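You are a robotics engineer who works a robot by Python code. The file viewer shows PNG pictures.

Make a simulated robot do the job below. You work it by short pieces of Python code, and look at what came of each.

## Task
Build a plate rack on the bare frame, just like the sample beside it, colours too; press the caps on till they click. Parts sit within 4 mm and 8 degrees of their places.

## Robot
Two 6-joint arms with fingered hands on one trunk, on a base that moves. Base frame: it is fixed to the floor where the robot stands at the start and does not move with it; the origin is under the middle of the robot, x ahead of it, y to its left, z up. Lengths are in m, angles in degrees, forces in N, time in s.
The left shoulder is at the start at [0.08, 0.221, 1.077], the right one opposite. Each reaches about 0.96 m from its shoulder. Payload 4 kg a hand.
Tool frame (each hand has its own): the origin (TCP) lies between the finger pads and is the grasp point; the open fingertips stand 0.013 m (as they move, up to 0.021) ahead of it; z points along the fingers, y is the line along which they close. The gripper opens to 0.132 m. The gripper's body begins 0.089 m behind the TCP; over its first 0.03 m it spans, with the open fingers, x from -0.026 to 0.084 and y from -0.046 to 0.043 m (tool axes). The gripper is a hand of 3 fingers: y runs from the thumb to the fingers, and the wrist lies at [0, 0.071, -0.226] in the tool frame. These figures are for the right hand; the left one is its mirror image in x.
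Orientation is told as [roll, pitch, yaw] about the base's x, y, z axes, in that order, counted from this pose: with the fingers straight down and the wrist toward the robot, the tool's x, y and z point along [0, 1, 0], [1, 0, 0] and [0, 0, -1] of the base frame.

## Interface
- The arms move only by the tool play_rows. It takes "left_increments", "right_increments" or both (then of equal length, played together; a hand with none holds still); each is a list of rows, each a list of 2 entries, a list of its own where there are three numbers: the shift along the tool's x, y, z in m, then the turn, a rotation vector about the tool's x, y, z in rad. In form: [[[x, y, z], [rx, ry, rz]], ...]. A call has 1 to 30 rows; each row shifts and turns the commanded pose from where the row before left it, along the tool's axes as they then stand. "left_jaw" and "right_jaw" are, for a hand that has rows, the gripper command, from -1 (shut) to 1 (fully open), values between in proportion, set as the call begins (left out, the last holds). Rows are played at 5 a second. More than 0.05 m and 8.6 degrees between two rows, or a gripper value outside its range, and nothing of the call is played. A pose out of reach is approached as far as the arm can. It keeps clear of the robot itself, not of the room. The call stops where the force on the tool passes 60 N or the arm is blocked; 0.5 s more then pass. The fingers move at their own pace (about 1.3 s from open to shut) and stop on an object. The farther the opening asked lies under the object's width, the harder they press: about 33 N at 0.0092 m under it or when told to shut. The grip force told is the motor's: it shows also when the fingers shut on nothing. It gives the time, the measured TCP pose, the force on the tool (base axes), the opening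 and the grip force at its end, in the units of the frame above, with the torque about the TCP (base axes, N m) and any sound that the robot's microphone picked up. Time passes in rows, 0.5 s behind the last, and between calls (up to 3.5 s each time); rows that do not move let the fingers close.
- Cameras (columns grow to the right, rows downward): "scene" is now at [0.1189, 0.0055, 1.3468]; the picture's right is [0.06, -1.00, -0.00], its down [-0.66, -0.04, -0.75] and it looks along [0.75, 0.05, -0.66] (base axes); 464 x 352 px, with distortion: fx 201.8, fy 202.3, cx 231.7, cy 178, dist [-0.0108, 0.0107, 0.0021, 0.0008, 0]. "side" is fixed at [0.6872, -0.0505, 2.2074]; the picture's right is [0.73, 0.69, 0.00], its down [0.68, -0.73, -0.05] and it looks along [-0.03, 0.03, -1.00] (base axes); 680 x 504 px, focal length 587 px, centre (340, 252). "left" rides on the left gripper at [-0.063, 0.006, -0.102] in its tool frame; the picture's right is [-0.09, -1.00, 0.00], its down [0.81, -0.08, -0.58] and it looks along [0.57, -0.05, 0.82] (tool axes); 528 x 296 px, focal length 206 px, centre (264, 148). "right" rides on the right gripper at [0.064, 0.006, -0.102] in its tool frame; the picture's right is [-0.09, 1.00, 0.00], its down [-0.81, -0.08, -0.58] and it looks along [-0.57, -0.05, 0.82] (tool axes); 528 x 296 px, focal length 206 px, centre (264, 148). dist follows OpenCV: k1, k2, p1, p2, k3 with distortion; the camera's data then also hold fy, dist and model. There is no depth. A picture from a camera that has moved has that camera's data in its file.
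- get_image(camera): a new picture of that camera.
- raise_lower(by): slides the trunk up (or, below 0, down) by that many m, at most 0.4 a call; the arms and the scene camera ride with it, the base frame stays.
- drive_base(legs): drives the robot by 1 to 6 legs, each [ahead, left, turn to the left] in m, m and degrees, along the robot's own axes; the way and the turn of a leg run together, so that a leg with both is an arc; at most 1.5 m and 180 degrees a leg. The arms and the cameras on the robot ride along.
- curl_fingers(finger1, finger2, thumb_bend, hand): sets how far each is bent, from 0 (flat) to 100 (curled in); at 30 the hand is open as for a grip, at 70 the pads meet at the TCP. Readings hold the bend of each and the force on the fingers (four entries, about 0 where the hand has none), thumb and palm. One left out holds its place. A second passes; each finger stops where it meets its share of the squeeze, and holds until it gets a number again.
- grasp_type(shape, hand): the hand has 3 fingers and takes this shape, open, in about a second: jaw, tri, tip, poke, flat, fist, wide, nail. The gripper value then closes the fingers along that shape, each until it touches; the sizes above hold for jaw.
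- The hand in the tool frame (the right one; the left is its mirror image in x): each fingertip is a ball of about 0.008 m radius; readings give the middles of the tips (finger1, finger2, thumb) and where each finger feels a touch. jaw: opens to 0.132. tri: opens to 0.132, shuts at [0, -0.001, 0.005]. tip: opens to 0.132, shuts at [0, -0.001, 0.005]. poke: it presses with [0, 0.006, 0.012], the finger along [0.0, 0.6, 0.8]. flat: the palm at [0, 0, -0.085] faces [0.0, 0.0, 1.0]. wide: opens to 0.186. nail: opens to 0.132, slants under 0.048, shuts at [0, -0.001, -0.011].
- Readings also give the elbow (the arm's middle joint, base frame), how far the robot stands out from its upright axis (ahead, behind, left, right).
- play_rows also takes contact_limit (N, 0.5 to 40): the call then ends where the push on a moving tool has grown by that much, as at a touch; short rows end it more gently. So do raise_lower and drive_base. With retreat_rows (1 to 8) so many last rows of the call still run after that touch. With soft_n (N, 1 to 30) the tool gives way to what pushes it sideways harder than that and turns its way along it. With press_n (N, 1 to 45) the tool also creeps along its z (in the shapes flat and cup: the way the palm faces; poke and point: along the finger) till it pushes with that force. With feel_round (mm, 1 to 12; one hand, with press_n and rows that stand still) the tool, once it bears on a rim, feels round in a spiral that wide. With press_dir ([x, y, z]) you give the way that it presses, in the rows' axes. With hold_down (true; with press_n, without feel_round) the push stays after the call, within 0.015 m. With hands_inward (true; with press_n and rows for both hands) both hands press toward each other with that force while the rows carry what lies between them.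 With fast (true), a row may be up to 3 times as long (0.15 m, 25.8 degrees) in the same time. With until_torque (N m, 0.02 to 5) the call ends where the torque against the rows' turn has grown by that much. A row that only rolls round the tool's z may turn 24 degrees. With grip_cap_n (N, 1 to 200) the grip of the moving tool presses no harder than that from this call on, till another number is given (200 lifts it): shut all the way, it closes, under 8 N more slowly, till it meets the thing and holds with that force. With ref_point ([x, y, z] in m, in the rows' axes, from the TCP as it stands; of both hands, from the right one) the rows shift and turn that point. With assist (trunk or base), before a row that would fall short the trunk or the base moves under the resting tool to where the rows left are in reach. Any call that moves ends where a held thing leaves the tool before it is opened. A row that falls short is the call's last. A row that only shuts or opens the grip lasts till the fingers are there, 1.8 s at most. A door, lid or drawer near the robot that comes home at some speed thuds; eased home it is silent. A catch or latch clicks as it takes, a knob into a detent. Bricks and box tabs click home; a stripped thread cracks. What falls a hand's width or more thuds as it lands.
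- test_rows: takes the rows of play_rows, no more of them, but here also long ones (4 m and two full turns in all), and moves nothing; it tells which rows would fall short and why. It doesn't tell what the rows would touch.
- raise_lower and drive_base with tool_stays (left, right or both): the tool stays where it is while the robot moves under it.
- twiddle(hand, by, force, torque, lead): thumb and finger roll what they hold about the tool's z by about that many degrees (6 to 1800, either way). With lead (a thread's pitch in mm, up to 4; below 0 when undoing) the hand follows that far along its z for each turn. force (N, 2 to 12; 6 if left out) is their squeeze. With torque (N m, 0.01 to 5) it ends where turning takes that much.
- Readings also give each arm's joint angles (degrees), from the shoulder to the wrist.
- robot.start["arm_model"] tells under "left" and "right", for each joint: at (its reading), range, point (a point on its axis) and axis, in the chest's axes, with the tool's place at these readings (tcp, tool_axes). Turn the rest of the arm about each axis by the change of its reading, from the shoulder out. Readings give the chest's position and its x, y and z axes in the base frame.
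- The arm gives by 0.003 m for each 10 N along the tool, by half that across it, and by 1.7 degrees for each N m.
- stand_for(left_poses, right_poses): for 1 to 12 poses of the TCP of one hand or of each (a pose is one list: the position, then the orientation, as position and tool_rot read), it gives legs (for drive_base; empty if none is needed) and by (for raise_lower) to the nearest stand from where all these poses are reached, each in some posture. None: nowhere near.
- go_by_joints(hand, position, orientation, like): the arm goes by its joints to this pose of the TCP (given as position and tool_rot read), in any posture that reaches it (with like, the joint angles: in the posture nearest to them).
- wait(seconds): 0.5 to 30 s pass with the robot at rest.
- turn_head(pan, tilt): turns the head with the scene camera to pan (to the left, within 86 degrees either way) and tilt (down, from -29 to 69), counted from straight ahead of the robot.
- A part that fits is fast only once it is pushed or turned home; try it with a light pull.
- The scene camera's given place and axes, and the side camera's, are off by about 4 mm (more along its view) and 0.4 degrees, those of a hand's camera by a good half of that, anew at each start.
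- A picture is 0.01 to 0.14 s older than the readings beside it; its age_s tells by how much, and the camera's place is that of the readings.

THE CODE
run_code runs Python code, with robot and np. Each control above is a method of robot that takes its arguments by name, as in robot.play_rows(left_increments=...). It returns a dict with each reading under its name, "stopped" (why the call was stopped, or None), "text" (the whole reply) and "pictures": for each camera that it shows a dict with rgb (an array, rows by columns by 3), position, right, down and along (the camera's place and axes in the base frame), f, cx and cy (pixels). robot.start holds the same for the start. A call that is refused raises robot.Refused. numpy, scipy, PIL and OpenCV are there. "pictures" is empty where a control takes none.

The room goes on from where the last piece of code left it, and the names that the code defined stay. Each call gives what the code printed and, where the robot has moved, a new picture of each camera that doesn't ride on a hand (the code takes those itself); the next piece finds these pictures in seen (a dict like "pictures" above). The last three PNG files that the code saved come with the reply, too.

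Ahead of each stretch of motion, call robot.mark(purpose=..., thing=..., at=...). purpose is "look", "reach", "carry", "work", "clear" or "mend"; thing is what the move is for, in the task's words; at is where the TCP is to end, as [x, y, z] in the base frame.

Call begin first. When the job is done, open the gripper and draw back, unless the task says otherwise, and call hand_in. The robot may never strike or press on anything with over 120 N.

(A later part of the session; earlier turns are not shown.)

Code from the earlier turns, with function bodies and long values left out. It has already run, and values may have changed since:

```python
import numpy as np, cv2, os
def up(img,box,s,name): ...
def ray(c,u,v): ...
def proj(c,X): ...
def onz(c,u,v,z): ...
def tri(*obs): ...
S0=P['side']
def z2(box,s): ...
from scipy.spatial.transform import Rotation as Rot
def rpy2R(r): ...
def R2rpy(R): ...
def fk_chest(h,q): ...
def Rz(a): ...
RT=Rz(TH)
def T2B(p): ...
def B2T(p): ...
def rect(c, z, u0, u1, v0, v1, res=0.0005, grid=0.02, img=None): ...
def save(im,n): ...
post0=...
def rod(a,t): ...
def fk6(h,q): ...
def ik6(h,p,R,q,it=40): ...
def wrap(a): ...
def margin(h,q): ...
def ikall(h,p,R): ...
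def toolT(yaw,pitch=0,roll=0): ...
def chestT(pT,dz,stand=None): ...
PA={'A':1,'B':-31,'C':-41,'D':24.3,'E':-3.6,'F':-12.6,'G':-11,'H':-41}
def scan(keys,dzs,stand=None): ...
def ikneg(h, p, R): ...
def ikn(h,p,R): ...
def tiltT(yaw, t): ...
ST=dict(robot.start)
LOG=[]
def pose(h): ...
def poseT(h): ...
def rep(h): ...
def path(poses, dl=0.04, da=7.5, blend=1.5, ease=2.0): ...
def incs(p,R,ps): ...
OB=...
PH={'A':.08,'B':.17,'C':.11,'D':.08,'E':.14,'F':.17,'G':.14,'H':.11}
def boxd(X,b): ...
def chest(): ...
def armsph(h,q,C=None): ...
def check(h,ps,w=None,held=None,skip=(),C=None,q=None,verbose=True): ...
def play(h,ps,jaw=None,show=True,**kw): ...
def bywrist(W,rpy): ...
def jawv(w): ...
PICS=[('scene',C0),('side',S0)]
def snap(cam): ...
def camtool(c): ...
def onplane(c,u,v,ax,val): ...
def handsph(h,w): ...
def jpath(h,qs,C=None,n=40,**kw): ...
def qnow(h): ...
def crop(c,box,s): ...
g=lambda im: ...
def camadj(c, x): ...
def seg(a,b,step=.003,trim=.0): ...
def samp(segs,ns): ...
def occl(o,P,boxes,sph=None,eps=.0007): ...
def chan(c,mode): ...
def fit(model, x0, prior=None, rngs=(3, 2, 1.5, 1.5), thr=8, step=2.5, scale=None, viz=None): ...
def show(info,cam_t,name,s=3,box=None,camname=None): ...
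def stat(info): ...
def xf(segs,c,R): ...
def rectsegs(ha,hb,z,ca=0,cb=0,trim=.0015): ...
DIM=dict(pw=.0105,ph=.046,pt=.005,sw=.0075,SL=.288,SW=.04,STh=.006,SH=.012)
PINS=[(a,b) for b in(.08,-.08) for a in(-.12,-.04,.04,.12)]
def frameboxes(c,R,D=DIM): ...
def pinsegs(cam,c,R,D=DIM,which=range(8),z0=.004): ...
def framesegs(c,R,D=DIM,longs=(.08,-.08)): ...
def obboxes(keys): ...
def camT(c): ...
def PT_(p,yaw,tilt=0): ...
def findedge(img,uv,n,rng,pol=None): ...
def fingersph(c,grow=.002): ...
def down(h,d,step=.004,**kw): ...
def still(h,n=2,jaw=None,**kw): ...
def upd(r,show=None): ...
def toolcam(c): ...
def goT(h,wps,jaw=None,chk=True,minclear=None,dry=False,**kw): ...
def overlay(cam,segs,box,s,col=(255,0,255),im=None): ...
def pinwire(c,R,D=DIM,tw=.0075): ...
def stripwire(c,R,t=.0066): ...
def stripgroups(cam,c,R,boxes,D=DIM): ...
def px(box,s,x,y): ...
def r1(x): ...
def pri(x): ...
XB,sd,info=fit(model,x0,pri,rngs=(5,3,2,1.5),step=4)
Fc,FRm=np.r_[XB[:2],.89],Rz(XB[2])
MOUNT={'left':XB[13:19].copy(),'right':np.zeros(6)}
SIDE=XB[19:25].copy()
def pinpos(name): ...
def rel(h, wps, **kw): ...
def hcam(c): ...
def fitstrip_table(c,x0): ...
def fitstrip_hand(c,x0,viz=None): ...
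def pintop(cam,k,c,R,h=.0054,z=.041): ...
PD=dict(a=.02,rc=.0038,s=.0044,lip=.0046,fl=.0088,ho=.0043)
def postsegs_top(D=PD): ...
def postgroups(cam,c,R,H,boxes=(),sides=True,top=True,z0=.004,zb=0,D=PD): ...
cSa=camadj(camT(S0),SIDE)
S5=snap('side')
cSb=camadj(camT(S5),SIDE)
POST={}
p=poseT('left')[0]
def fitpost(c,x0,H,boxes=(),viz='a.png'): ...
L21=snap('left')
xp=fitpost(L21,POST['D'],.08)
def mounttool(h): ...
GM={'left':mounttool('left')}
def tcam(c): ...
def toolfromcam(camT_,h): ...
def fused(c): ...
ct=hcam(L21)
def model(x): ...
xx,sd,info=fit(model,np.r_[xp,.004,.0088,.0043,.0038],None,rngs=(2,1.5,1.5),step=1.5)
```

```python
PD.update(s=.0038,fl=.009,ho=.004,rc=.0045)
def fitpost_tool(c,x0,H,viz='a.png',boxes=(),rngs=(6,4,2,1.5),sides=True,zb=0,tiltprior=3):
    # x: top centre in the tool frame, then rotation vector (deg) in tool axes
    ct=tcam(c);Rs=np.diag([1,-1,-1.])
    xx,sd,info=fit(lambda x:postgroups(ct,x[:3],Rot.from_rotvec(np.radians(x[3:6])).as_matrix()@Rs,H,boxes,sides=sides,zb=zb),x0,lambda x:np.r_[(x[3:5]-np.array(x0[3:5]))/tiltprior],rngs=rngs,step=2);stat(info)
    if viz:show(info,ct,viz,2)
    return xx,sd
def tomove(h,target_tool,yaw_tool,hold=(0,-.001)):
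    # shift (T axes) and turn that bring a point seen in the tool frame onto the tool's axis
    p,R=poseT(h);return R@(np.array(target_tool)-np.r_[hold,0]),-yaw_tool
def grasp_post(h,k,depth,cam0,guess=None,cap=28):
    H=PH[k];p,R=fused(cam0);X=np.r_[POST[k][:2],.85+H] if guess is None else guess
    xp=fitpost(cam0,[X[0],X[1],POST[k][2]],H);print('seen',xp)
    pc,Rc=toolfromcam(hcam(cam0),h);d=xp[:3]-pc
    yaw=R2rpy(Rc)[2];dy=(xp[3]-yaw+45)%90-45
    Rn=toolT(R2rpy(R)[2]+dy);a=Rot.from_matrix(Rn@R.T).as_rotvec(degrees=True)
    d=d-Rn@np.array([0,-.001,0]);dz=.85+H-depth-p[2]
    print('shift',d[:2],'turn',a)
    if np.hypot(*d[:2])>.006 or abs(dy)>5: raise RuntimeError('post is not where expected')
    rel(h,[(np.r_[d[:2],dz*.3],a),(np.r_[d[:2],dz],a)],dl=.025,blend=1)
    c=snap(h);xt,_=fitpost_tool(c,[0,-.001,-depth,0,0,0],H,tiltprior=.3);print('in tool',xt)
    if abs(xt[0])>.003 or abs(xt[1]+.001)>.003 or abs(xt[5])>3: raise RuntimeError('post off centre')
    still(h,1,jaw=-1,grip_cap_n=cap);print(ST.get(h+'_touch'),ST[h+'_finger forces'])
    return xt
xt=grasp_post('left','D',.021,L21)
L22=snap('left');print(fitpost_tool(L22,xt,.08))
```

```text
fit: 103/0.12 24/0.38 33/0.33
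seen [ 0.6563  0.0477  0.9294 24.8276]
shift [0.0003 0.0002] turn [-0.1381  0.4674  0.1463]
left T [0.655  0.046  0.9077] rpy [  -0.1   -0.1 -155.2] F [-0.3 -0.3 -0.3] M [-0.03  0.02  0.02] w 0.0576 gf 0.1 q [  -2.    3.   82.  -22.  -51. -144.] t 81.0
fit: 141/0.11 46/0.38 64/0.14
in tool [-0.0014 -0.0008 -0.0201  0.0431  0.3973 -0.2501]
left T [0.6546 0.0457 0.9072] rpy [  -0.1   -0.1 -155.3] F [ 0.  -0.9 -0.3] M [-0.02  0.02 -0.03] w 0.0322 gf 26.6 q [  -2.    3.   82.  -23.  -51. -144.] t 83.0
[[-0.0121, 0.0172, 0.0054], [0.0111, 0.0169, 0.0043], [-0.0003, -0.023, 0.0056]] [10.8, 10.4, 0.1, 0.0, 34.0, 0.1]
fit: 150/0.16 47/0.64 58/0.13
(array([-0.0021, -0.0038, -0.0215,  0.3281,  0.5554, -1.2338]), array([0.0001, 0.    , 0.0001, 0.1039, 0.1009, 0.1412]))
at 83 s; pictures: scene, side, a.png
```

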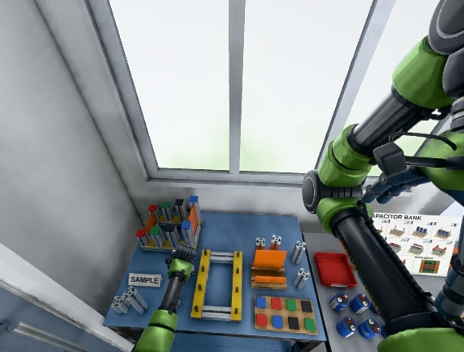

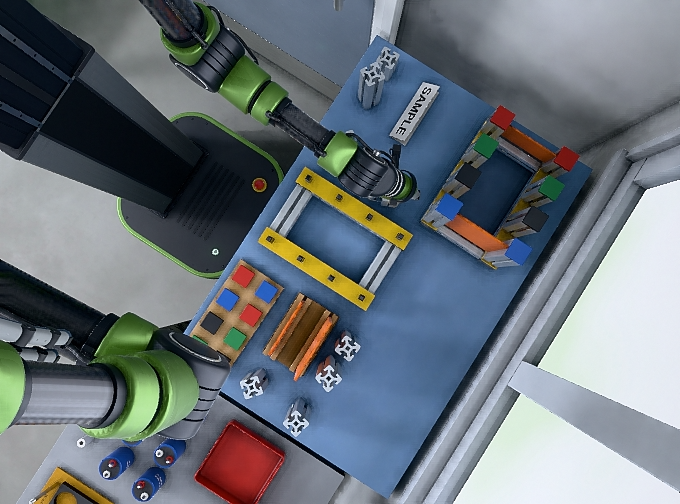

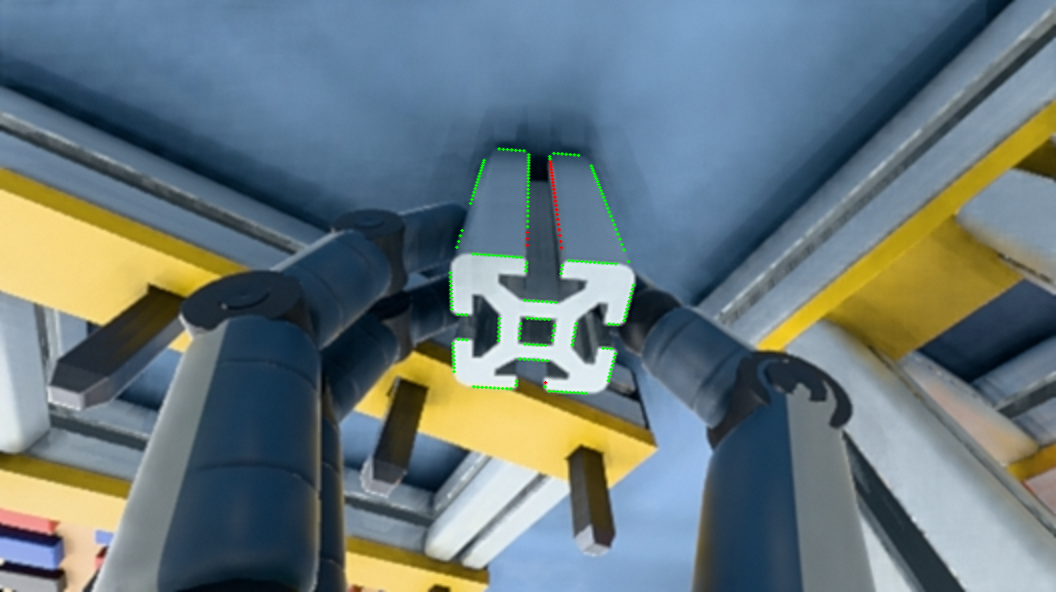

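```python
Rs_=np.diag([1,-1,-1.]);ZS=.8964
def heldsph(x,H):
    Rh=Rot.from_rotvec(np.radians(x[3:6])).as_matrix()
    return np.array([np.r_[x[:3]+Rh@[a,b,z],.006] for a in(-.015,0,.015) for b in(-.015,0,.015) for z in np.linspace(.005,H-.006,int(H/.015))])
def placepose(x,H,name,yaw,gap):
    # tool pose (T) that puts the held post upright with its foot 'gap' over the strip at the pin
    Rh=Rot.from_rotvec(np.radians(x[3:6])).as_matrix()
    R=toolT(yaw+XB[2])@Rh.T;foot=x[:3]+Rh@[0,0,H]
    return pinpos(name)+[0,0,.0064+gap]-R@foot,R
xh=np.array([-.0021,-.0038,-.0215,.33,.55,-1.23])
robot.mark(purpose='carry',thing='short post',at=T2B(pinpos('R1')+[0,0,.065]).tolist())
p,R=poseT('left');pp,Rp=placepose(xh,.08,'R1',180,.047);print(pp,R2rpy(Rp))
del OB['D']
wp=[((p[0],p[1],1.02),R),((.53,-.12,1.025),toolT(-172)),(pp+[0,0,.015],Rp),(pp,Rp)]
r=goT('left',wp,held=heldsph(xh,.08),w=.04,blend=1.6,dl=.035)
L23=snap('left');xh,sd=fitpost_tool(L23,xh,.08);print(xh,sd)
```

```text
[ 0.4814 -0.1858  1.0019] [ -0.5464  -0.3359 179.0871]
rows 14 joint margin (np.float64(21.4), 'j7', 4) max dq 6 q end [ -45.  -11.  112.  -28.  -73. -134.] | clear: held-pR1 6mm@13, held-top 7mm@0, hand-frame 22mm@0, held-frame 26mm@0, held-pL3 28mm@5, held-pL2 29mm@6
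left T [ 0.4826 -0.1851  1.0008] rpy [ -0.7  -0.2 179.4] F [ 0.4 -0.3 -1.3] M [-0.02  0.    0.  ] w 0.032 gf 27.9 q [ -45.  -11.  112.  -29.  -74. -134.] t 86.4
fit: 147/0.17 43/0.44 60/0.12
[-0.0018 -0.0043 -0.0212 -0.1778  0.6238 -1.1813] [0.0001 0.     0.0001 0.1107 0.0915 0.1462]
at 86 s; pictures: scene, side, a.png
```

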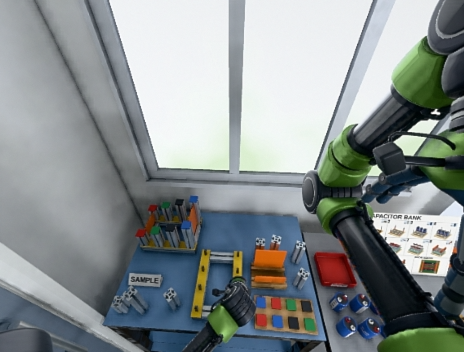

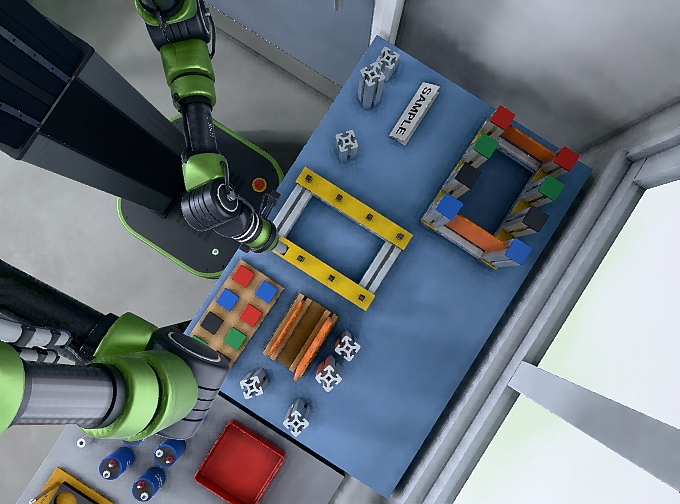

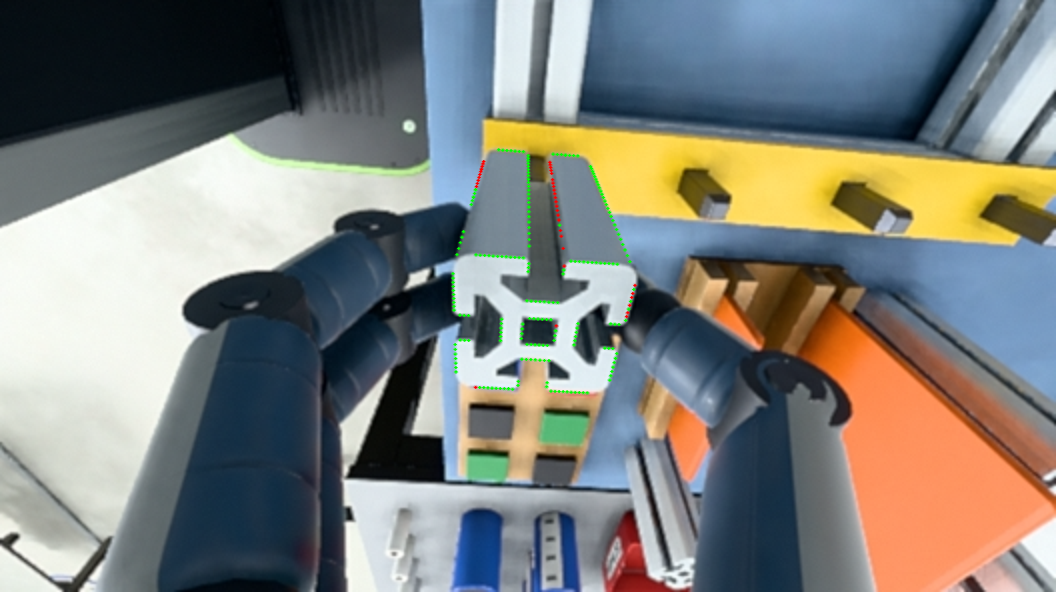

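```python
NAMES=['L1','L2','L3','L4','R1','R2','R3','R4'];PLACED={};STRIP={'L':np.zeros(3),'R':np.array([.0002,.0006,.05])}
def scene_boxes():
    B=frameboxes(Fc,FRm)
    for n,H in PLACED.items():B.append((pinpos(n)+[0,0,.0064+H/2+.004],FRm,(.0225,.0225,H/2+.006)))
    return B+obboxes([k for k in OB if k in 'ABCDEFGH' or k.startswith('pan') or k=='holder'])
def locate(c,heldbox=None,viz='b.png',free=1.,rngs=(4,3,2,1.5),extra=None):
    h=c['cam'];p0,R0_=fused(c);t=tcam(c);Mt=np.stack([t['right'],t['down'],t['along']],1);base=camT(c);B=scene_boxes()
    if heldbox is not None:
        hc_,hR_,hh=heldbox;B=B+[(p0+R0_@hc_,R0_@hR_,np.array(hh)+.003)]
    def camof(x):
        R=Rot.from_rotvec(np.radians(x[3:6])).as_matrix()@R0_;p=p0+x[:3];d=dict(base);d['position']=p+R@t['position'];d['right'],d['down'],d['along']=(R@Mt).T
        return d,p,R
    for m in 'gyc':chan(base,m)
    def model(x):
        cam,_,_=camof(x);G=[]
        s,n=framesegs(Fc,FRm,longs=());G.append(dict(cam=cam,segs=s,inside=n,mode='g',boxes=B,w=.6))
        s,n=pinsegs(cam,Fc,FRm,which=[i for i in range(8) if NAMES[i] not in PLACED],z0=.009)
        if s:G.append(dict(cam=cam,segs=s,inside=n,mode='g',boxes=B,w=1.2))
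        for j,(k,b) in enumerate((('L',.08),('R',-.08))):
            o=STRIP[k]+x[6+3*j:9+3*j];gq=stripgroups(cam,Fc+FRm@np.array([o[0],b+o[1],.0064]),FRm@Rz(o[2]),B,DIM)[0];gq['w']=.4;G.append(gq)
        if extra:G+=extra(cam,B)
        return G
    xx,sd,info=fit(model,np.zeros(12),lambda x:np.r_[x[:3]/(6e-4*free),x[3:6]/(.1*free),x[6:]/np.tile([SS,SS,SS*300],2)],rngs=rngs);stat(info)
    cam,p,R=camof(xx);print('locate: off',xx[:3]*1e3,xx[3:6],'strips',xx[6:]*np.tile([1e3,1e3,1],2),'sd',sd[:3]*1e3)
    if viz:show(info,base,viz,2)
    return p,R,cam,xx
SS=6e-4
def postbox(x,H):
    Rh=Rot.from_rotvec(np.radians(x[3:6])).as_matrix();return (x[:3]+Rh@[0,0,H/2],Rh,(.02,.02,H/2))
p,R,cam,xx=locate(L23,postbox(xh,.08))
pp,Rp=placepose(xh,.08,'R1',180,.047);print('corr',(pp-p)*1e3,Rot.from_matrix(Rp@R.T).as_rotvec(degrees=True))
```

```text
fit: 83/0.13 51/0.20 0/0.00 146/0.21
locate: off [ 0.4911 -0.6053 -0.0698] [-0.0075 -0.041   0.0457] strips [ 0.      0.      0.      0.4366 -0.974  -0.0706] sd [0.186  0.2391 0.3588]
corr [-1.6189  0.0235  0.5   ] [-0.0626 -0.3518 -0.3221]
at 86 s; pictures: b.png
```

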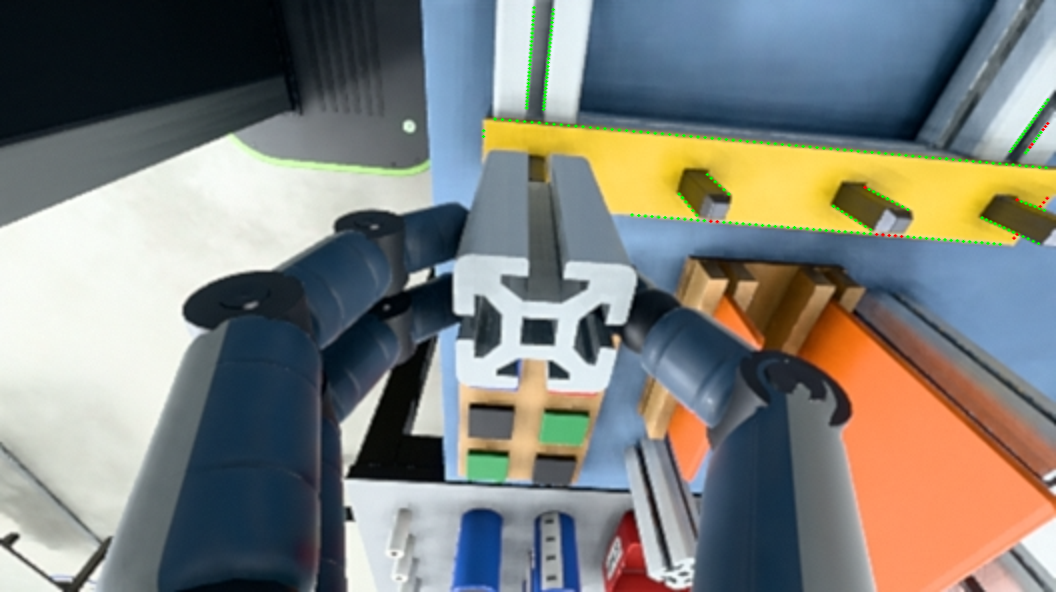

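```python
def insert(h,p,R,pp,Rp,depth,lim=8,lead=.003,dl=.004,**kw):
    d=pp-p;a=Rot.from_matrix(Rp@R.T).as_rotvec(degrees=True)
    return rel(h,[(d+[0,0,-lead],a),(d+[0,0,-depth],a)],dl=dl,blend=.5,ease=1,contact_limit=lim,**kw)
r=insert('left',p,R,pp,Rp,.053);print('expected z',pp[2]-.047)
L24=snap('left');print(fitpost_tool(L24,xh,.08))
```

```text
STOPPED: stopped in row 15 (left hand): the force on the tool changed by as much as was asked; the commanded pose now lies on the row's line, as far along as the tool got
left T [ 0.4806 -0.1852  0.9575] rpy [ -0.5   0.1 179.1] F [-1.5  0.3  0. ] M [ 0.01 -0.    0.03] w 0.032 gf 28.1 q [ -46.  -11.  105.  -30.  -67. -130.] t 89.9
expected z 0.9551960262072546
fit: 150/0.16 47/0.38 62/0.24
(array([-0.0023, -0.0042, -0.0218, -0.4054,  0.5643, -0.8178]), array([0.0001, 0.    , 0.0001, 0.1053, 0.102 , 0.1438]))
at 90 s; pictures: scene, side, a.png
```

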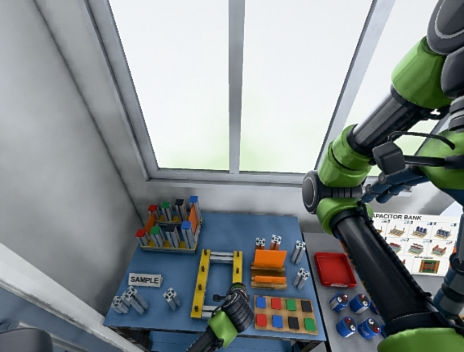

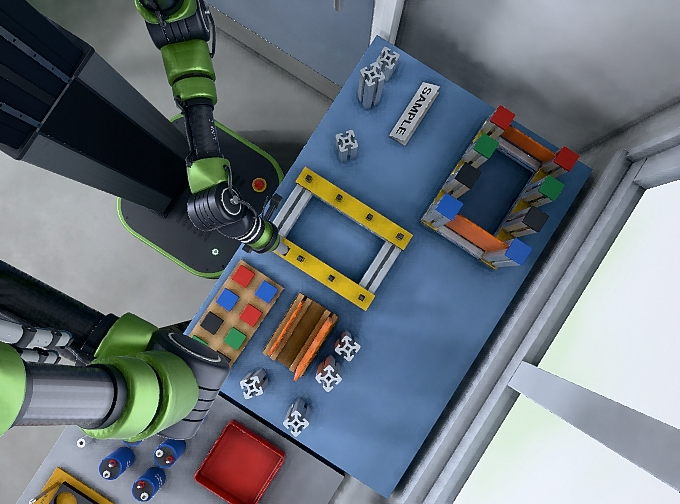

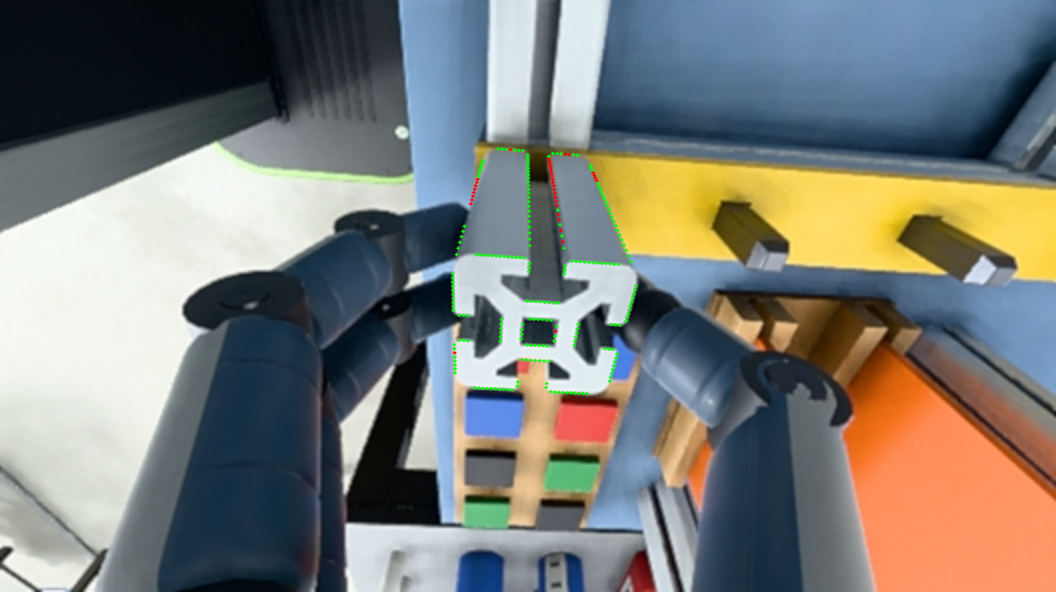

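```python
robot.mark(purpose='work',thing='short post, pressed home',at=T2B((.4806,-.1852,.955)).tolist())
r=still('left',4,press_n=16);print(r['text'].split('\n')[-1])
L25=snap('left');xh2,_=fitpost_tool(L25,xh,.08);print(xh2)
PLACED['R1']=.08
p,R,cam,xx=locate(L25,postbox(xh2,.08))
Rh=Rot.from_rotvec(np.radians(xh2[3:6])).as_matrix();print('foot',p+R@(xh2[:3]+Rh@[0,0,.08]),'top',p+R@xh2[:3],'pin',pinpos('R1'))
```

```text
left T [ 0.483  -0.1851  0.9571] rpy [ -0.4   0.5 179. ] F [-0.9  2.5 14.5] M [ 0.02 -0.2   0.02] w 0.0319 gf 28.5 q [ -45.  -11.  105.  -30.  -66. -130.] t 91.1
head pan, tilt: [3.7, 41.3]
fit: 151/0.16 47/0.40 61/0.21
[-0.0022 -0.0042 -0.0222 -0.5576  0.5034 -0.7036]
fit: 56/0.11 51/0.18 0/0.00 93/0.32
locate: off [-1.3954 -0.9265 -0.8881] [0.006  0.1008 0.0707] strips [ 0.      0.      0.     -0.0016 -0.9326 -0.1454] sd [0.1428 0.2048 0.4986]
foot [ 0.4854 -0.1842  0.8984] top [ 0.4855 -0.184   0.9784] pin [ 0.4854 -0.184   0.89  ]
at 91 s; pictures: scene, side, a.png, b.png
```

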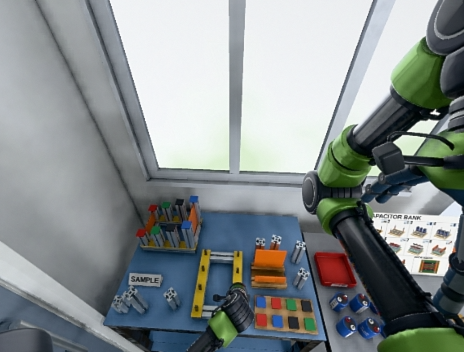

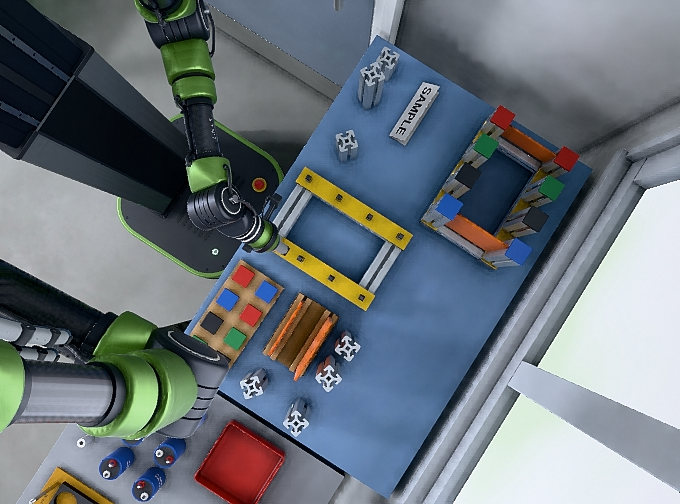

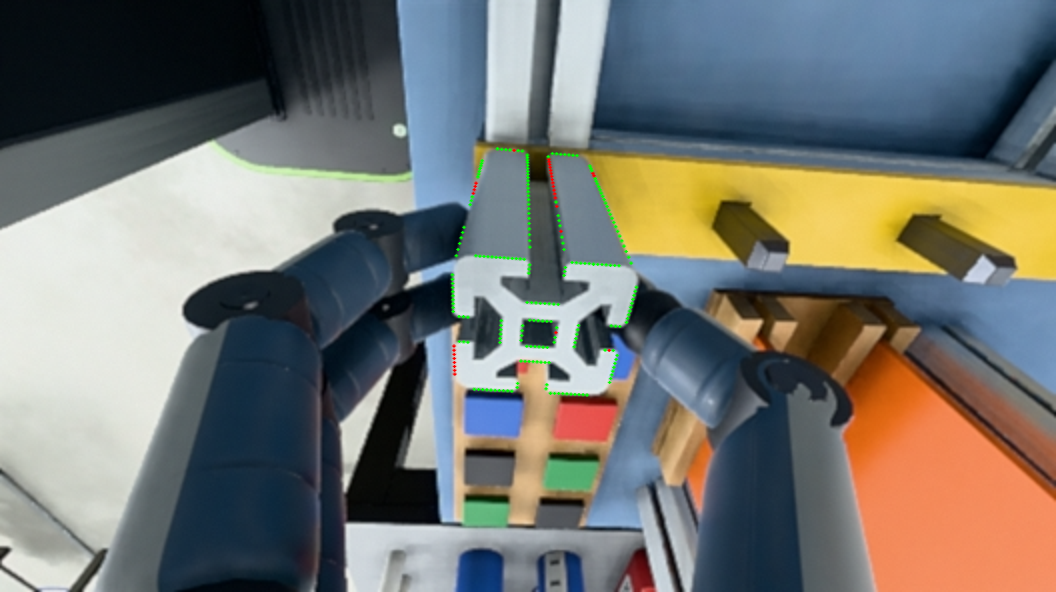

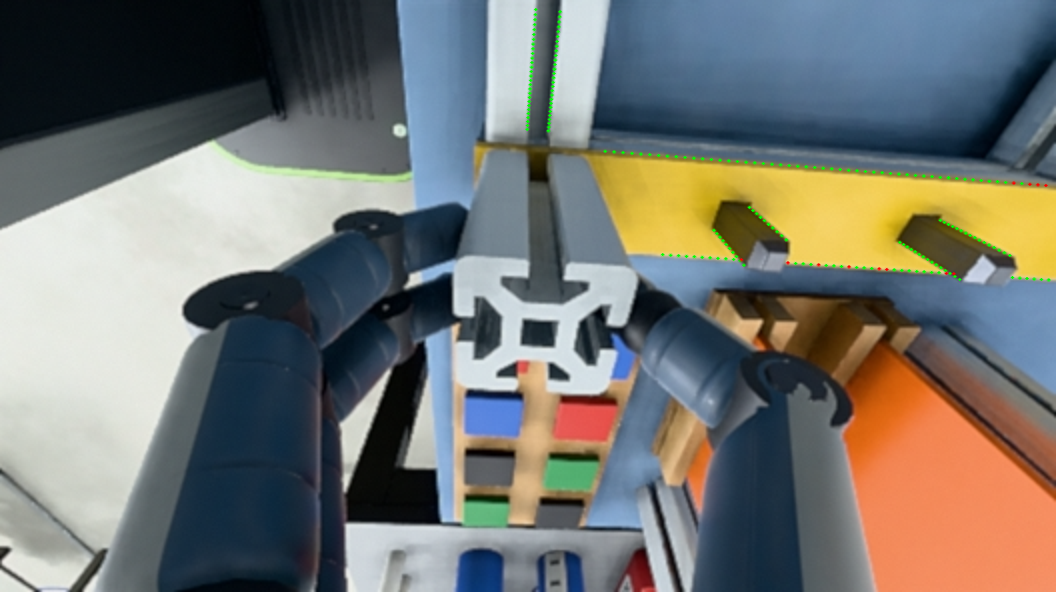

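```python
DIM.update(STh=.008);TS=.008;STRIP['R']=np.array([.0003,-.0003,0.])
def placepose(x,H,name,yaw,gap):
    Rh=Rot.from_rotvec(np.radians(x[3:6])).as_matrix()
    R=toolT(yaw+XB[2])@Rh.T;foot=x[:3]+Rh@[0,0,H]
    return pinpos(name)+[0,0,TS+gap]-R@foot,R
def locate(c,heldbox=None,viz='b.png',free=1.,rngs=(4,3,2,1.5),extra=None):
    h=c['cam'];p0,R0_=fused(c);t=tcam(c);Mt=np.stack([t['right'],t['down'],t['along']],1);base=camT(c);B=scene_boxes()
    if heldbox is not None:
        hc_,hR_,hh=heldbox;B=B+[(p0+R0_@hc_,R0_@hR_,np.array(hh)+.003)]
    def camof(x):
        R=Rot.from_rotvec(np.radians(x[3:6])).as_matrix()@R0_;p=p0+x[:3];d=dict(base);d['position']=p+R@t['position'];d['right'],d['down'],d['along']=(R@Mt).T
        return d,p,R
    for m in 'gyc':chan(base,m)
    def model(x):
        cam,_,_=camof(x);G=[]
        s,n=framesegs(Fc,FRm,longs=());G.append(dict(cam=cam,segs=s,inside=n,mode='g',boxes=B,w=.6))
        s,n=pinsegs(cam,Fc,FRm,which=[i for i in range(8) if NAMES[i] not in PLACED],z0=.011)
        if s:G.append(dict(cam=cam,segs=s,inside=n,mode='g',boxes=B,w=1.2))
        for j,(k,b) in enumerate((('L',.08),('R',-.08))):
            o=STRIP[k]+x[6+3*j:9+3*j];gq=stripgroups(cam,Fc+FRm@np.array([o[0],b+o[1],TS]),FRm@Rz(o[2]),B,dict(DIM,STh=.0072))[0];gq['w']=.4;G.append(gq)
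        if extra:G+=extra(cam,B)
        return G
    xx,sd,info=fit(model,np.zeros(12),lambda x:np.r_[x[:3]/(6e-4*free),x[3:6]/(.1*free),x[6:]/np.tile([SS,SS,SS*300],2)],rngs=rngs);stat(info)
    cam,p,R=camof(xx);print('locate: off',xx[:3]*1e3,xx[3:6],'strips',xx[6:]*np.tile([1e3,1e3,1],2),'sd',sd[:3]*1e3)
    if viz:show(info,base,viz,2)
    return p,R,cam,xx
GY={'left':-.003,'right':-.003}
def grasp_post(h,k,depth,cam0,cap=28):
    H=PH[k];p,R=fused(cam0)
    xp=fitpost(cam0,POST[k],H);print('seen',xp)
    pc,Rc=toolfromcam(hcam(cam0),h);d=xp[:3]-pc
    yaw=R2rpy(Rc)[2];dy=(xp[3]-yaw+45)%90-45
    Rn=toolT(R2rpy(R)[2]+dy);a=Rot.from_matrix(Rn@R.T).as_rotvec(degrees=True)
    d=d-Rn@np.array([0,GY[h],0]);dz=.85+H-depth-p[2]
    print('shift',d[:2],'turn',a)
    if np.hypot(*d[:2])>.006 or abs(dy)>5: raise RuntimeError('post is not where expected')
    rel(h,[(np.r_[d[:2],dz*.3],a),(np.r_[d[:2],dz],a)],dl=.025,blend=1)
    c=snap(h);xt,_=fitpost_tool(c,[0,GY[h],-depth,0,0,0],H,tiltprior=.3);print('in tool',xt)
    if abs(xt[0])>.003 or abs(xt[1]-GY[h])>.003 or abs(xt[5])>3: raise RuntimeError('post off centre')
    still(h,1,jaw=-1,grip_cap_n=cap);print(ST.get(h+'_touch'),ST[h+'_finger forces'])
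    c=snap(h);xg,_=fitpost_tool(c,xt,H);print('gripped',xg)
    return xg
def placed(name,H):
    PLACED[name]=H;q_=pinpos(name);OB['P'+name]=(q_[0],q_[1],.02,.02,.89,.898+H,.3);OB.pop('p'+name,None)
def hoverpose(k,yaw,above=.036):
    R=toolT(yaw);return np.r_[POST[k][:2],.85+PH[k]+above]-R@np.array([0,-.003,0]),R
placed('R1',.08)
robot.mark(purpose='clear',thing='short post on its pin',at=T2B((.482,-.185,1.01)).tolist())
r=still('left',2,jaw=jawv(.058))
robot.mark(purpose='reach',thing='110 mm post',at=T2B((*POST['C'][:2],.94)).tolist())
p,R=poseT('left')
r=goT('left',[((p[0],p[1],1.025),R),((.50,-.02,1.025),toolT(-155)),hoverpose('C',POST['C'][2]-90)],w=.058,blend=1.6)
L26=snap('left');xh=grasp_post('left','C',.021,L26)
```

```text
left T [ 0.4809 -0.186   0.9577] rpy [ -0.5  -0.1 179.1] F [ 1.7 -0.2  1.5] M [ 0.   -0.05  0.  ] w 0.0589 gf 0.0 q [ -46.  -11.  105.  -30.  -67. -130.] t 94.8
rows 12 joint margin (np.float64(24.9), 'j4', 6) max dq 6 q end [  -1.  -16.  116.  -32.  -75. -126.] | clear: hand-PR1 4mm@0, hand-C 26mm@10, hand-pR2 40mm@0, hand-frame 57mm@0, hand-pL1 63mm@8, hand-B 74mm@11
left T [0.5123 0.0819 0.9891] rpy [   0.2    0.1 -129.3] F [-0.1 -0.5 -0.1] M [0.   0.01 0.01] w 0.0576 gf 0.0 q [  -1.  -17.  115.  -32.  -74. -125.] t 97.8
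fit: 105/0.11 32/0.49 40/0.26
seen [  0.5135   0.0857   0.9587 -39.6162]
shift [-0.0005  0.002 ] turn [-0.0727  0.2451 -0.108 ]
left T [0.5124 0.0851 0.9387] rpy [   0.     0.  -129.5] F [-0.   0.5 -0.3] M [0.   0.   0.01] w 0.0576 gf 0.0 q [  -1.  -16.  106.  -33.  -66. -122.] t 100.2
fit: 139/0.13 58/0.28 74/0.19
in tool [ 0.     -0.0017 -0.0202 -0.0243  0.2481 -0.0243]
left T [0.5124 0.0853 0.9382] rpy [   0.     0.  -129.5] F [0.6 0.8 0.6] M [-0.03  0.02  0.  ] w 0.0336 gf 19.6 q [  -1.  -16.  106.  -33.  -66. -122.] t 101.8
[[-0.0118, 0.0166, 0.0043], [0.0123, 0.0186, 0.0041], [0.0015, -0.022, 0.0022]] [8.4, 9.1, 0.0, 0.0, 49.8, 0.1]
fit: 148/0.15 55/0.35 69/0.18
gripped [-0.0008 -0.0029 -0.0213  0.9138  1.5184  1.0763]
at 102 s; pictures: scene, side, a.png
```

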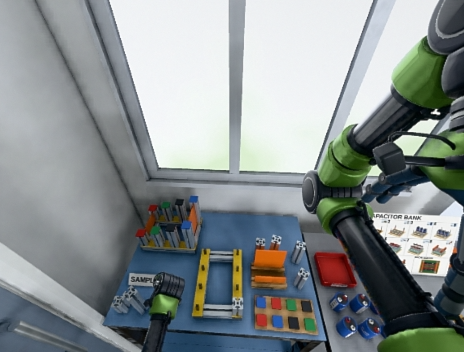

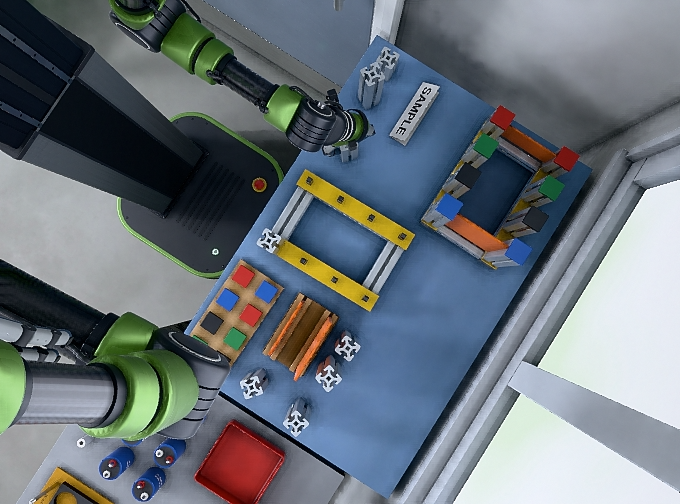

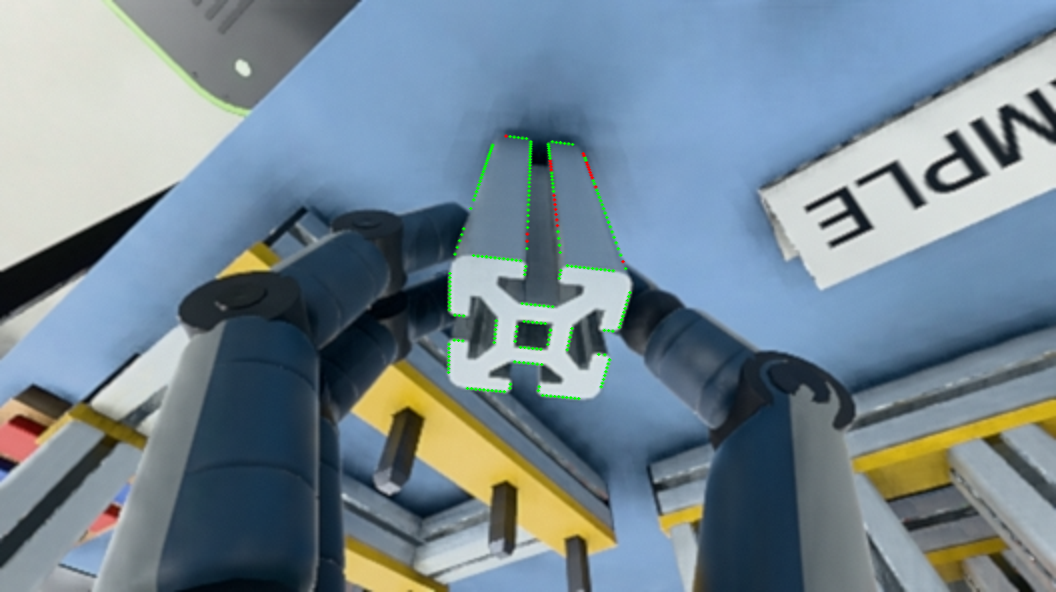

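```python
S6=snap('side')
def fitframe_side(S,hide=()):
    cs=camadj(camT(S),SIDE);hb=[(np.array(a),np.eye(3),b) for a,b in hide]
    def model(x):
        c=np.r_[x[:2],.89];R=Rz(x[2]);B=hb+[(c+R@np.r_[PINS[NAMES.index(n)],.008+H/2],R,(.023,.023,H/2+.01)) for n,H in PLACED.items()]
        s,n=framesegs(c,R,longs=());G=[dict(cam=cs,segs=s,inside=n,mode='g',boxes=B)]
        for k,b in(('L',.08),('R',-.08)):G+=stripgroups(cs,c+R@np.array([STRIP[k][0],b+STRIP[k][1],TS]),R,B,DIM)[:1]
        return G
    xx,sd,info=fit(model,np.r_[Fc[:2],XB[2]],None,rngs=(4,3,2,1.5));stat(info);return xx
print(fitframe_side(S6),Fc,XB[2])
cs=camadj(camT(S6),SIDE);cs5=camadj(camT(S5),SIDE)
def rectT(c,*a,**k):
    d=dict(c)
    for q_ in('position','right','down','along'):d[q_]=T2B(c[q_])
    return rect(d,*a,**k)
save(np.hstack([rectT(cs5,.898,.43,.78,-.26,.04,.0005,.02),rectT(cs,.898,.43,.78,-.26,.04,.0005,.02)]),'a.png')
for e in LOG[-6:]:print(e['time_s'],B2T(e['left_position']),np.round(B2T(e['left_ft_force']),1),e['stopped'],[k for k in e if 'sound' in k])
```

```text
fit: 76/0.09 111/0.08 90/0.08
[ 0.6108 -0.1024  1.8431] [ 0.6049 -0.1033  0.89  ] 0.3155510509967852
89.9 [ 0.4806 -0.1852  0.9575] [-1.5  0.3  0. ] stopped in row 15 (left hand): the force on the tool changed by as much as was asked; the commanded pose now lies on the row's line, as far along as the tool got []
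91.1 [ 0.483  -0.1851  0.9571] [-0.9  2.5 14.5] None []
94.8 [ 0.4809 -0.186   0.9577] [ 1.7 -0.2  1.5] None []
97.8 [0.5123 0.0819 0.9891] [-0.1 -0.5 -0.1] None []
100.2 [0.5124 0.0851 0.9387] [-0.   0.5 -0.3] None []
101.8 [0.5124 0.0853 0.9382] [0.6 0.8 0.6] None []
at 102 s; pictures: a.png
```

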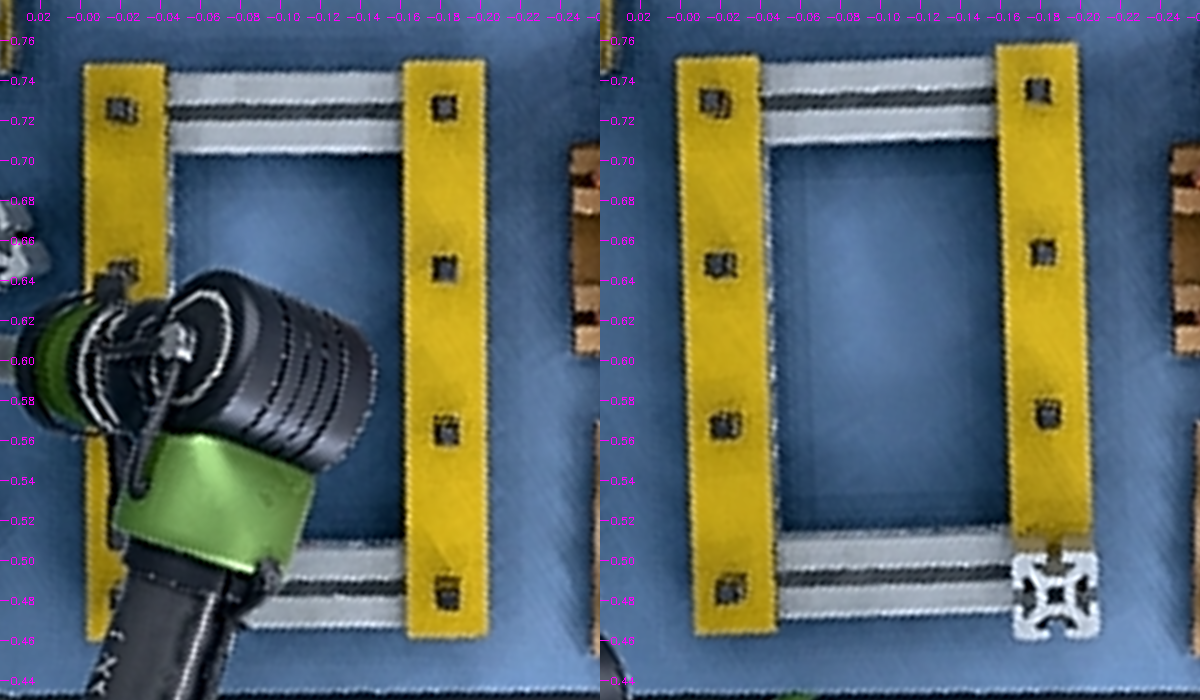

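```python
for e in LOG[-6:]:
    print(e['time_s'],e['chest position'],e['left_grip_width'],e['left_finger_force'],e['left_bend'],e['left_finger forces'],e['left_fingertips'],e.get('left_touch'))
print(LOG[-5]['text']);print(LOG[-4]['text'])
up(PICS[-2][1]['rgb'],(170,90,380,230),5,'a.png');print(PICS[-2][0])
```

```text
89.9 [0.1477, -0.1628, 1.5727] 0.032 28.1 [62.0, 62.0, 60.0] [13.0, 12.1, 0.0, 0.0, 42.7, 0.1] [[-0.0125, 0.0216, 0.0047], [0.0123, 0.0222, 0.0042], [0.0, -0.0222, 0.0022]] [[-0.012, 0.0176, 0.0055], [0.0104, 0.0169, 0.0041], [0.0012, -0.0235, 0.0063]]
91.1 [0.1458, -0.1634, 1.5711] 0.0319 28.5 [62.0, 62.0, 60.0] [14.0, 12.9, 0.0, 0.0, 45.4, 0.1] [[-0.0123, 0.0221, 0.0044], [0.0123, 0.0222, 0.0042], [0.0, -0.0222, 0.0022]] [[-0.0123, 0.0168, 0.005], [0.011, 0.0171, 0.0036], [0.0009, -0.0224, 0.0061]]
94.8 [0.1467, -0.1619, 1.5731] 0.0589 0.0 [53.0, 53.0, 52.0] [0.0, 0.1, 0.1, 0.0, 1.6, 0.0] [[-0.0129, 0.0361, 0.0046], [0.0114, 0.0369, 0.0057], [-0.0011, -0.0403, 0.0042]] [None, None, [-0.0004, -0.0321, 0.0042]]
97.8 [0.1464, -0.1629, 1.5732] 0.0576 0.0 [53.0, 53.0, 52.0] [0.0, 0.0, 0.0, 0.1, 0.1, 0.0] [[-0.0129, 0.0361, 0.0046], [0.0114, 0.0369, 0.0057], [0.0001, -0.0378, 0.004]] None
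100.2 [0.1464, -0.1629, 1.5732] 0.0576 0.0 [53.0, 53.0, 52.0] [0.1, 0.0, 0.1, 0.0, 0.1, 0.0] [[-0.0129, 0.0361, 0.0046], [0.0114, 0.0369, 0.0057], [0.0001, -0.0378, 0.004]] None
101.8 [0.1466, -0.1627, 1.5732] 0.0336 19.6 [61.0, 61.0, 60.0] [8.4, 9.1, 0.0, 0.0, 49.8, 0.1] [[-0.0114, 0.0227, 0.004], [0.0117, 0.0231, 0.0051], [-0.0002, -0.0229, 0.0024]] [[-0.0118, 0.0166, 0.0043], [0.0123, 0.0186, 0.0041], [0.0015, -0.022, 0.0022]]
time_s: 91.1
left_position: [0.5088, -0.0931, 0.9571]
left_tool_rot: [-0.4, 0.5, -170.4]
left_ft_force: [-1.3, 2.3, 14.5]
left_mean force: [-1.3, 3.29, 12.36]
left_moment: [0.06, -0.19, 0.02]
left_grip_width: 0.0319
left_finger_force: 28.5
left_shape: jaw
left_bend: [62.0, 62.0, 60.0]
left_finger forces: [14.0, 12.9, 0.0, 0.0, 45.4, 0.1]
left_fingertips: [[-0.0123, 0.0221, 0.0044], [0.0123, 0.0222, 0.0042], [0.0, -0.0222, 0.0022]]
left_touch: [[-0.0123, 0.0168, 0.005], [0.011, 0.0171, 0.0036], [0.0009, -0.0224, 0.0061]]
left_joint angles: [-45.4, -11.2, 0.0, 105.0, -30.3, -66.1, -129.9]
left_elbow: [0.1542, 0.0894, 1.1987]
right_position: [0.4488, -0.3123, 1.6154]
right_tool_rot: [0.0, 0.1, 10.4]
right_ft_force: [-0.2, -0.3, -1.2]
right_mean force: [0.12, 0.14, -0.13]
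right_moment: [0.01, -0.02, 0.01]
right_grip_width: 0.1318
right_finger_force: 0.0
right_shape: jaw
right_bend: [30.0, 30.0, 30.0]
right_finger forces: [0.1, 0.0, 0.1, 0.0, 0.0, 0.0]
right_fingertips: [[0.0123, 0.0739, 0.0057], [-0.0114, 0.0737, 0.0052], [-0.0006, -0.0742, 0.0039]]
right_joint angles: [-3.9, 75.7, 0.0, 129.3, -2.8, 115.0, 1.8]
right_elbow: [0.6226, -0.2726, 1.5184]
left joints allow a turn about the tool's z of: [30.0, -80.0]
trunk travel left (down, up): [-0.825, 0.015]
robot x, y, heading: [0.1451, -0.1632, 10.3]
stands out: [0.524, 0.29, 0.323, 0.297]
chest position: [0.1458, -0.1634, 1.5711]
chest axes: [[0.9837, 0.1801, -0.001], [-0.1801, 0.9837, -0.0003], [0.001, 0.0005, 1.0]]
head pan, tilt: [3.7, 41.3]
time_s: 94.8
left_position: [0.5069, -0.0944, 0.9577]
left_tool_rot: [-0.5, -0.1, -170.3]
left_ft_force: [1.7, 0.1, 1.5]
left_mean force: [-3.61, -0.73, 0.7]
left_moment: [0.01, -0.05, 0.0]
left_grip_width: 0.0589
left_finger_force: 0.0
left_shape: jaw
left_bend: [53.0, 53.0, 52.0]
left_finger forces: [0.0, 0.1, 0.1, 0.0, 1.6, 0.0]
left_fingertips: [[-0.0129, 0.0361, 0.0046], [0.0114, 0.0369, 0.0057], [-0.0011, -0.0403, 0.0042]]
left_touch: [-, -, [-0.0004, -0.0321, 0.0042]]
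left_joint angles: [-45.5, -11.3, 0.0, 105.4, -29.8, -66.6, -130.1]
left_elbow: [0.1542, 0.0894, 1.1987]
right_position: [0.45, -0.3132, 1.6169]
right_tool_rot: [0.0, 0.2, 10.4]
right_ft_force: [0.2, 0.9, 0.8]
right_mean force: [0.07, -0.16, 0.02]
right_moment: [-0.01, 0.02, 0.01]
right_grip_width: 0.1318
right_finger_force: 0.1
right_shape: jaw
right_bend: [30.0, 30.0, 30.0]
right_finger forces: [0.0, 0.0, 0.1, 0.1, 0.1, 0.0]
right_fingertips: [[0.0123, 0.0739, 0.0057], [-0.0114, 0.0737, 0.0052], [-0.0006, -0.0742, 0.0039]]
right_joint angles: [-3.9, 75.8, 0.0, 129.4, -2.8, 114.8, 1.8]
right_elbow: [0.6242, -0.2715, 1.5171]
left joints allow a turn about the tool's z of: [30.0, -80.0]
trunk travel left (down, up): [-0.825, 0.015]
robot x, y, heading: [0.1451, -0.1632, 10.3]
stands out: [0.526, 0.29, 0.322, 0.298]
chest position: [0.1467, -0.1619, 1.5731]
chest axes: [[0.9837, 0.18, -0.0027], [-0.18, 0.9837, 0.0002], [0.0027, 0.0003, 1.0]]
head pan, tilt: [3.7, 41.3]
left
at 102 s; pictures: a.png
```

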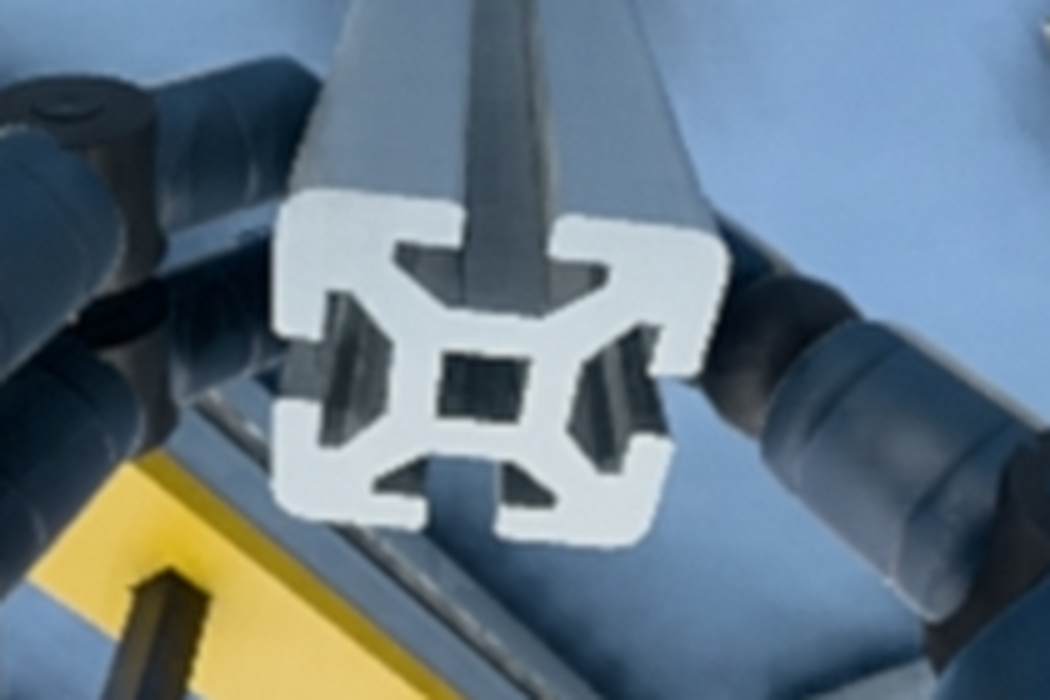

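```python
def setframe(x):
    global Fc,FRm,FYAW
    Fc=np.r_[x[:2],.89];FYAW=float(x[2]);FRm=Rz(FYAW);OB['frame']=(Fc[0],Fc[1],.144,.10,.85,.898,FYAW)
    for n in NAMES:
        q_=pinpos(n)
        if n in PLACED:OB['P'+n]=(q_[0],q_[1],.02,.02,.89,.898+PLACED[n],FYAW)
        else:OB['p'+n]=(q_[0],q_[1],.0055,.0055,.89,.937,FYAW)
def placed(name,H):
    PLACED[name]=H;OB.pop('p'+name,None);setframe(np.r_[Fc[:2],FYAW])
def placepose(x,H,name,yaw,gap):
    Rh=Rot.from_rotvec(np.radians(x[3:6])).as_matrix()
    R=toolT(yaw+FYAW)@Rh.T;foot=x[:3]+Rh@[0,0,H]
    return pinpos(name)+[0,0,TS+gap]-R@foot,R
def fitframe_side(S,hide=()):
    cs=camadj(camT(S),SIDE);hb=[(np.array(a),np.eye(3),b) for a,b in hide]
    def model(x):
        c=np.r_[x[:2],.89];R=Rz(x[2]);B=hb+[(c+R@np.r_[PINS[NAMES.index(n)],.008+H/2],R,(.023,.023,H/2+.01)) for n,H in PLACED.items()]
        s,n=framesegs(c,R,longs=());G=[dict(cam=cs,segs=s,inside=n,mode='g',boxes=B)]
        for k,b in(('L',.08),('R',-.08)):G+=stripgroups(cs,c+R@np.array([STRIP[k][0],b+STRIP[k][1],TS]),R,B,DIM)[:1]
        return G
    xx,sd,info=fit(model,np.r_[Fc[:2],FYAW],None,rngs=(4,3,2,1.5));stat(info);return xx
setframe([.6108,-.1024,1.843])
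robot.mark(purpose='carry',thing='110 mm post',at=T2B(pinpos('R2')+[0,0,.097]).tolist())
p,R=poseT('left');pp,Rp=placepose(xh,.11,'R2',180,.046);print(pp,R2rpy(Rp))
del OB['C']
wp=[((p[0],p[1],1.05),R),((.565,-.09,1.055),toolT(-168)),(pp+[0,0,.015],Rp),(pp,Rp)]
r=goT('left',wp,held=heldsph(xh,.11),w=.04,blend=1.6,dl=.035)
L27=snap('left');xh,sd=fitpost_tool(L27,xh,.11);print(xh,sd)
p,R,cam,xx=locate(L27,postbox(xh,.11),free=2)
pp,Rp=placepose(xh,.11,'R2',180,.046);print('corr',(pp-p)*1e3,Rot.from_matrix(Rp@R.T).as_rotvec(degrees=True))
```

```text
[ 0.5701 -0.184   1.0327] [  -1.5271   -0.8994 -177.0686]
rows 14 joint margin (np.float64(23.5), 'j4', 4) max dq 5 q end [ -36.    1.  105.  -25.  -76. -142.] | clear: held-pR2 7mm@13, held-top 7mm@0, held-pL2 28mm@7, held-PR1 39mm@12, held-pL1 44mm@6, held-frame 46mm@13
left T [ 0.5699 -0.1857  1.0319] rpy [  -1.2   -1.1 -177.2] F [ 0.5 -0.1 -1.3] M [ 0.01 -0.01  0.01] w 0.032 gf 27.6 q [ -36.    1.  106.  -25.  -77. -142.] t 105.2
fit: 147/0.14 55/0.48 63/0.17
[-0.0007 -0.0032 -0.0212  0.9968  1.3835  1.0307] [0.0001 0.     0.0001 0.0753 0.0839 0.1395]
fit: 107/0.16 23/0.14 0/0.00 119/0.13
locate: off [-0.3765  0.2947  0.3209] [0.028  0.0254 0.0526] strips [-0.     -0.      0.      0.2792 -0.1189 -0.0418] sd [0.5216 0.4639 0.3329]
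corr [0.3087 1.6518 0.2794] [ 0.1924 -0.0974  0.0108]
at 105 s; pictures: scene, side, a.png, b.png
```

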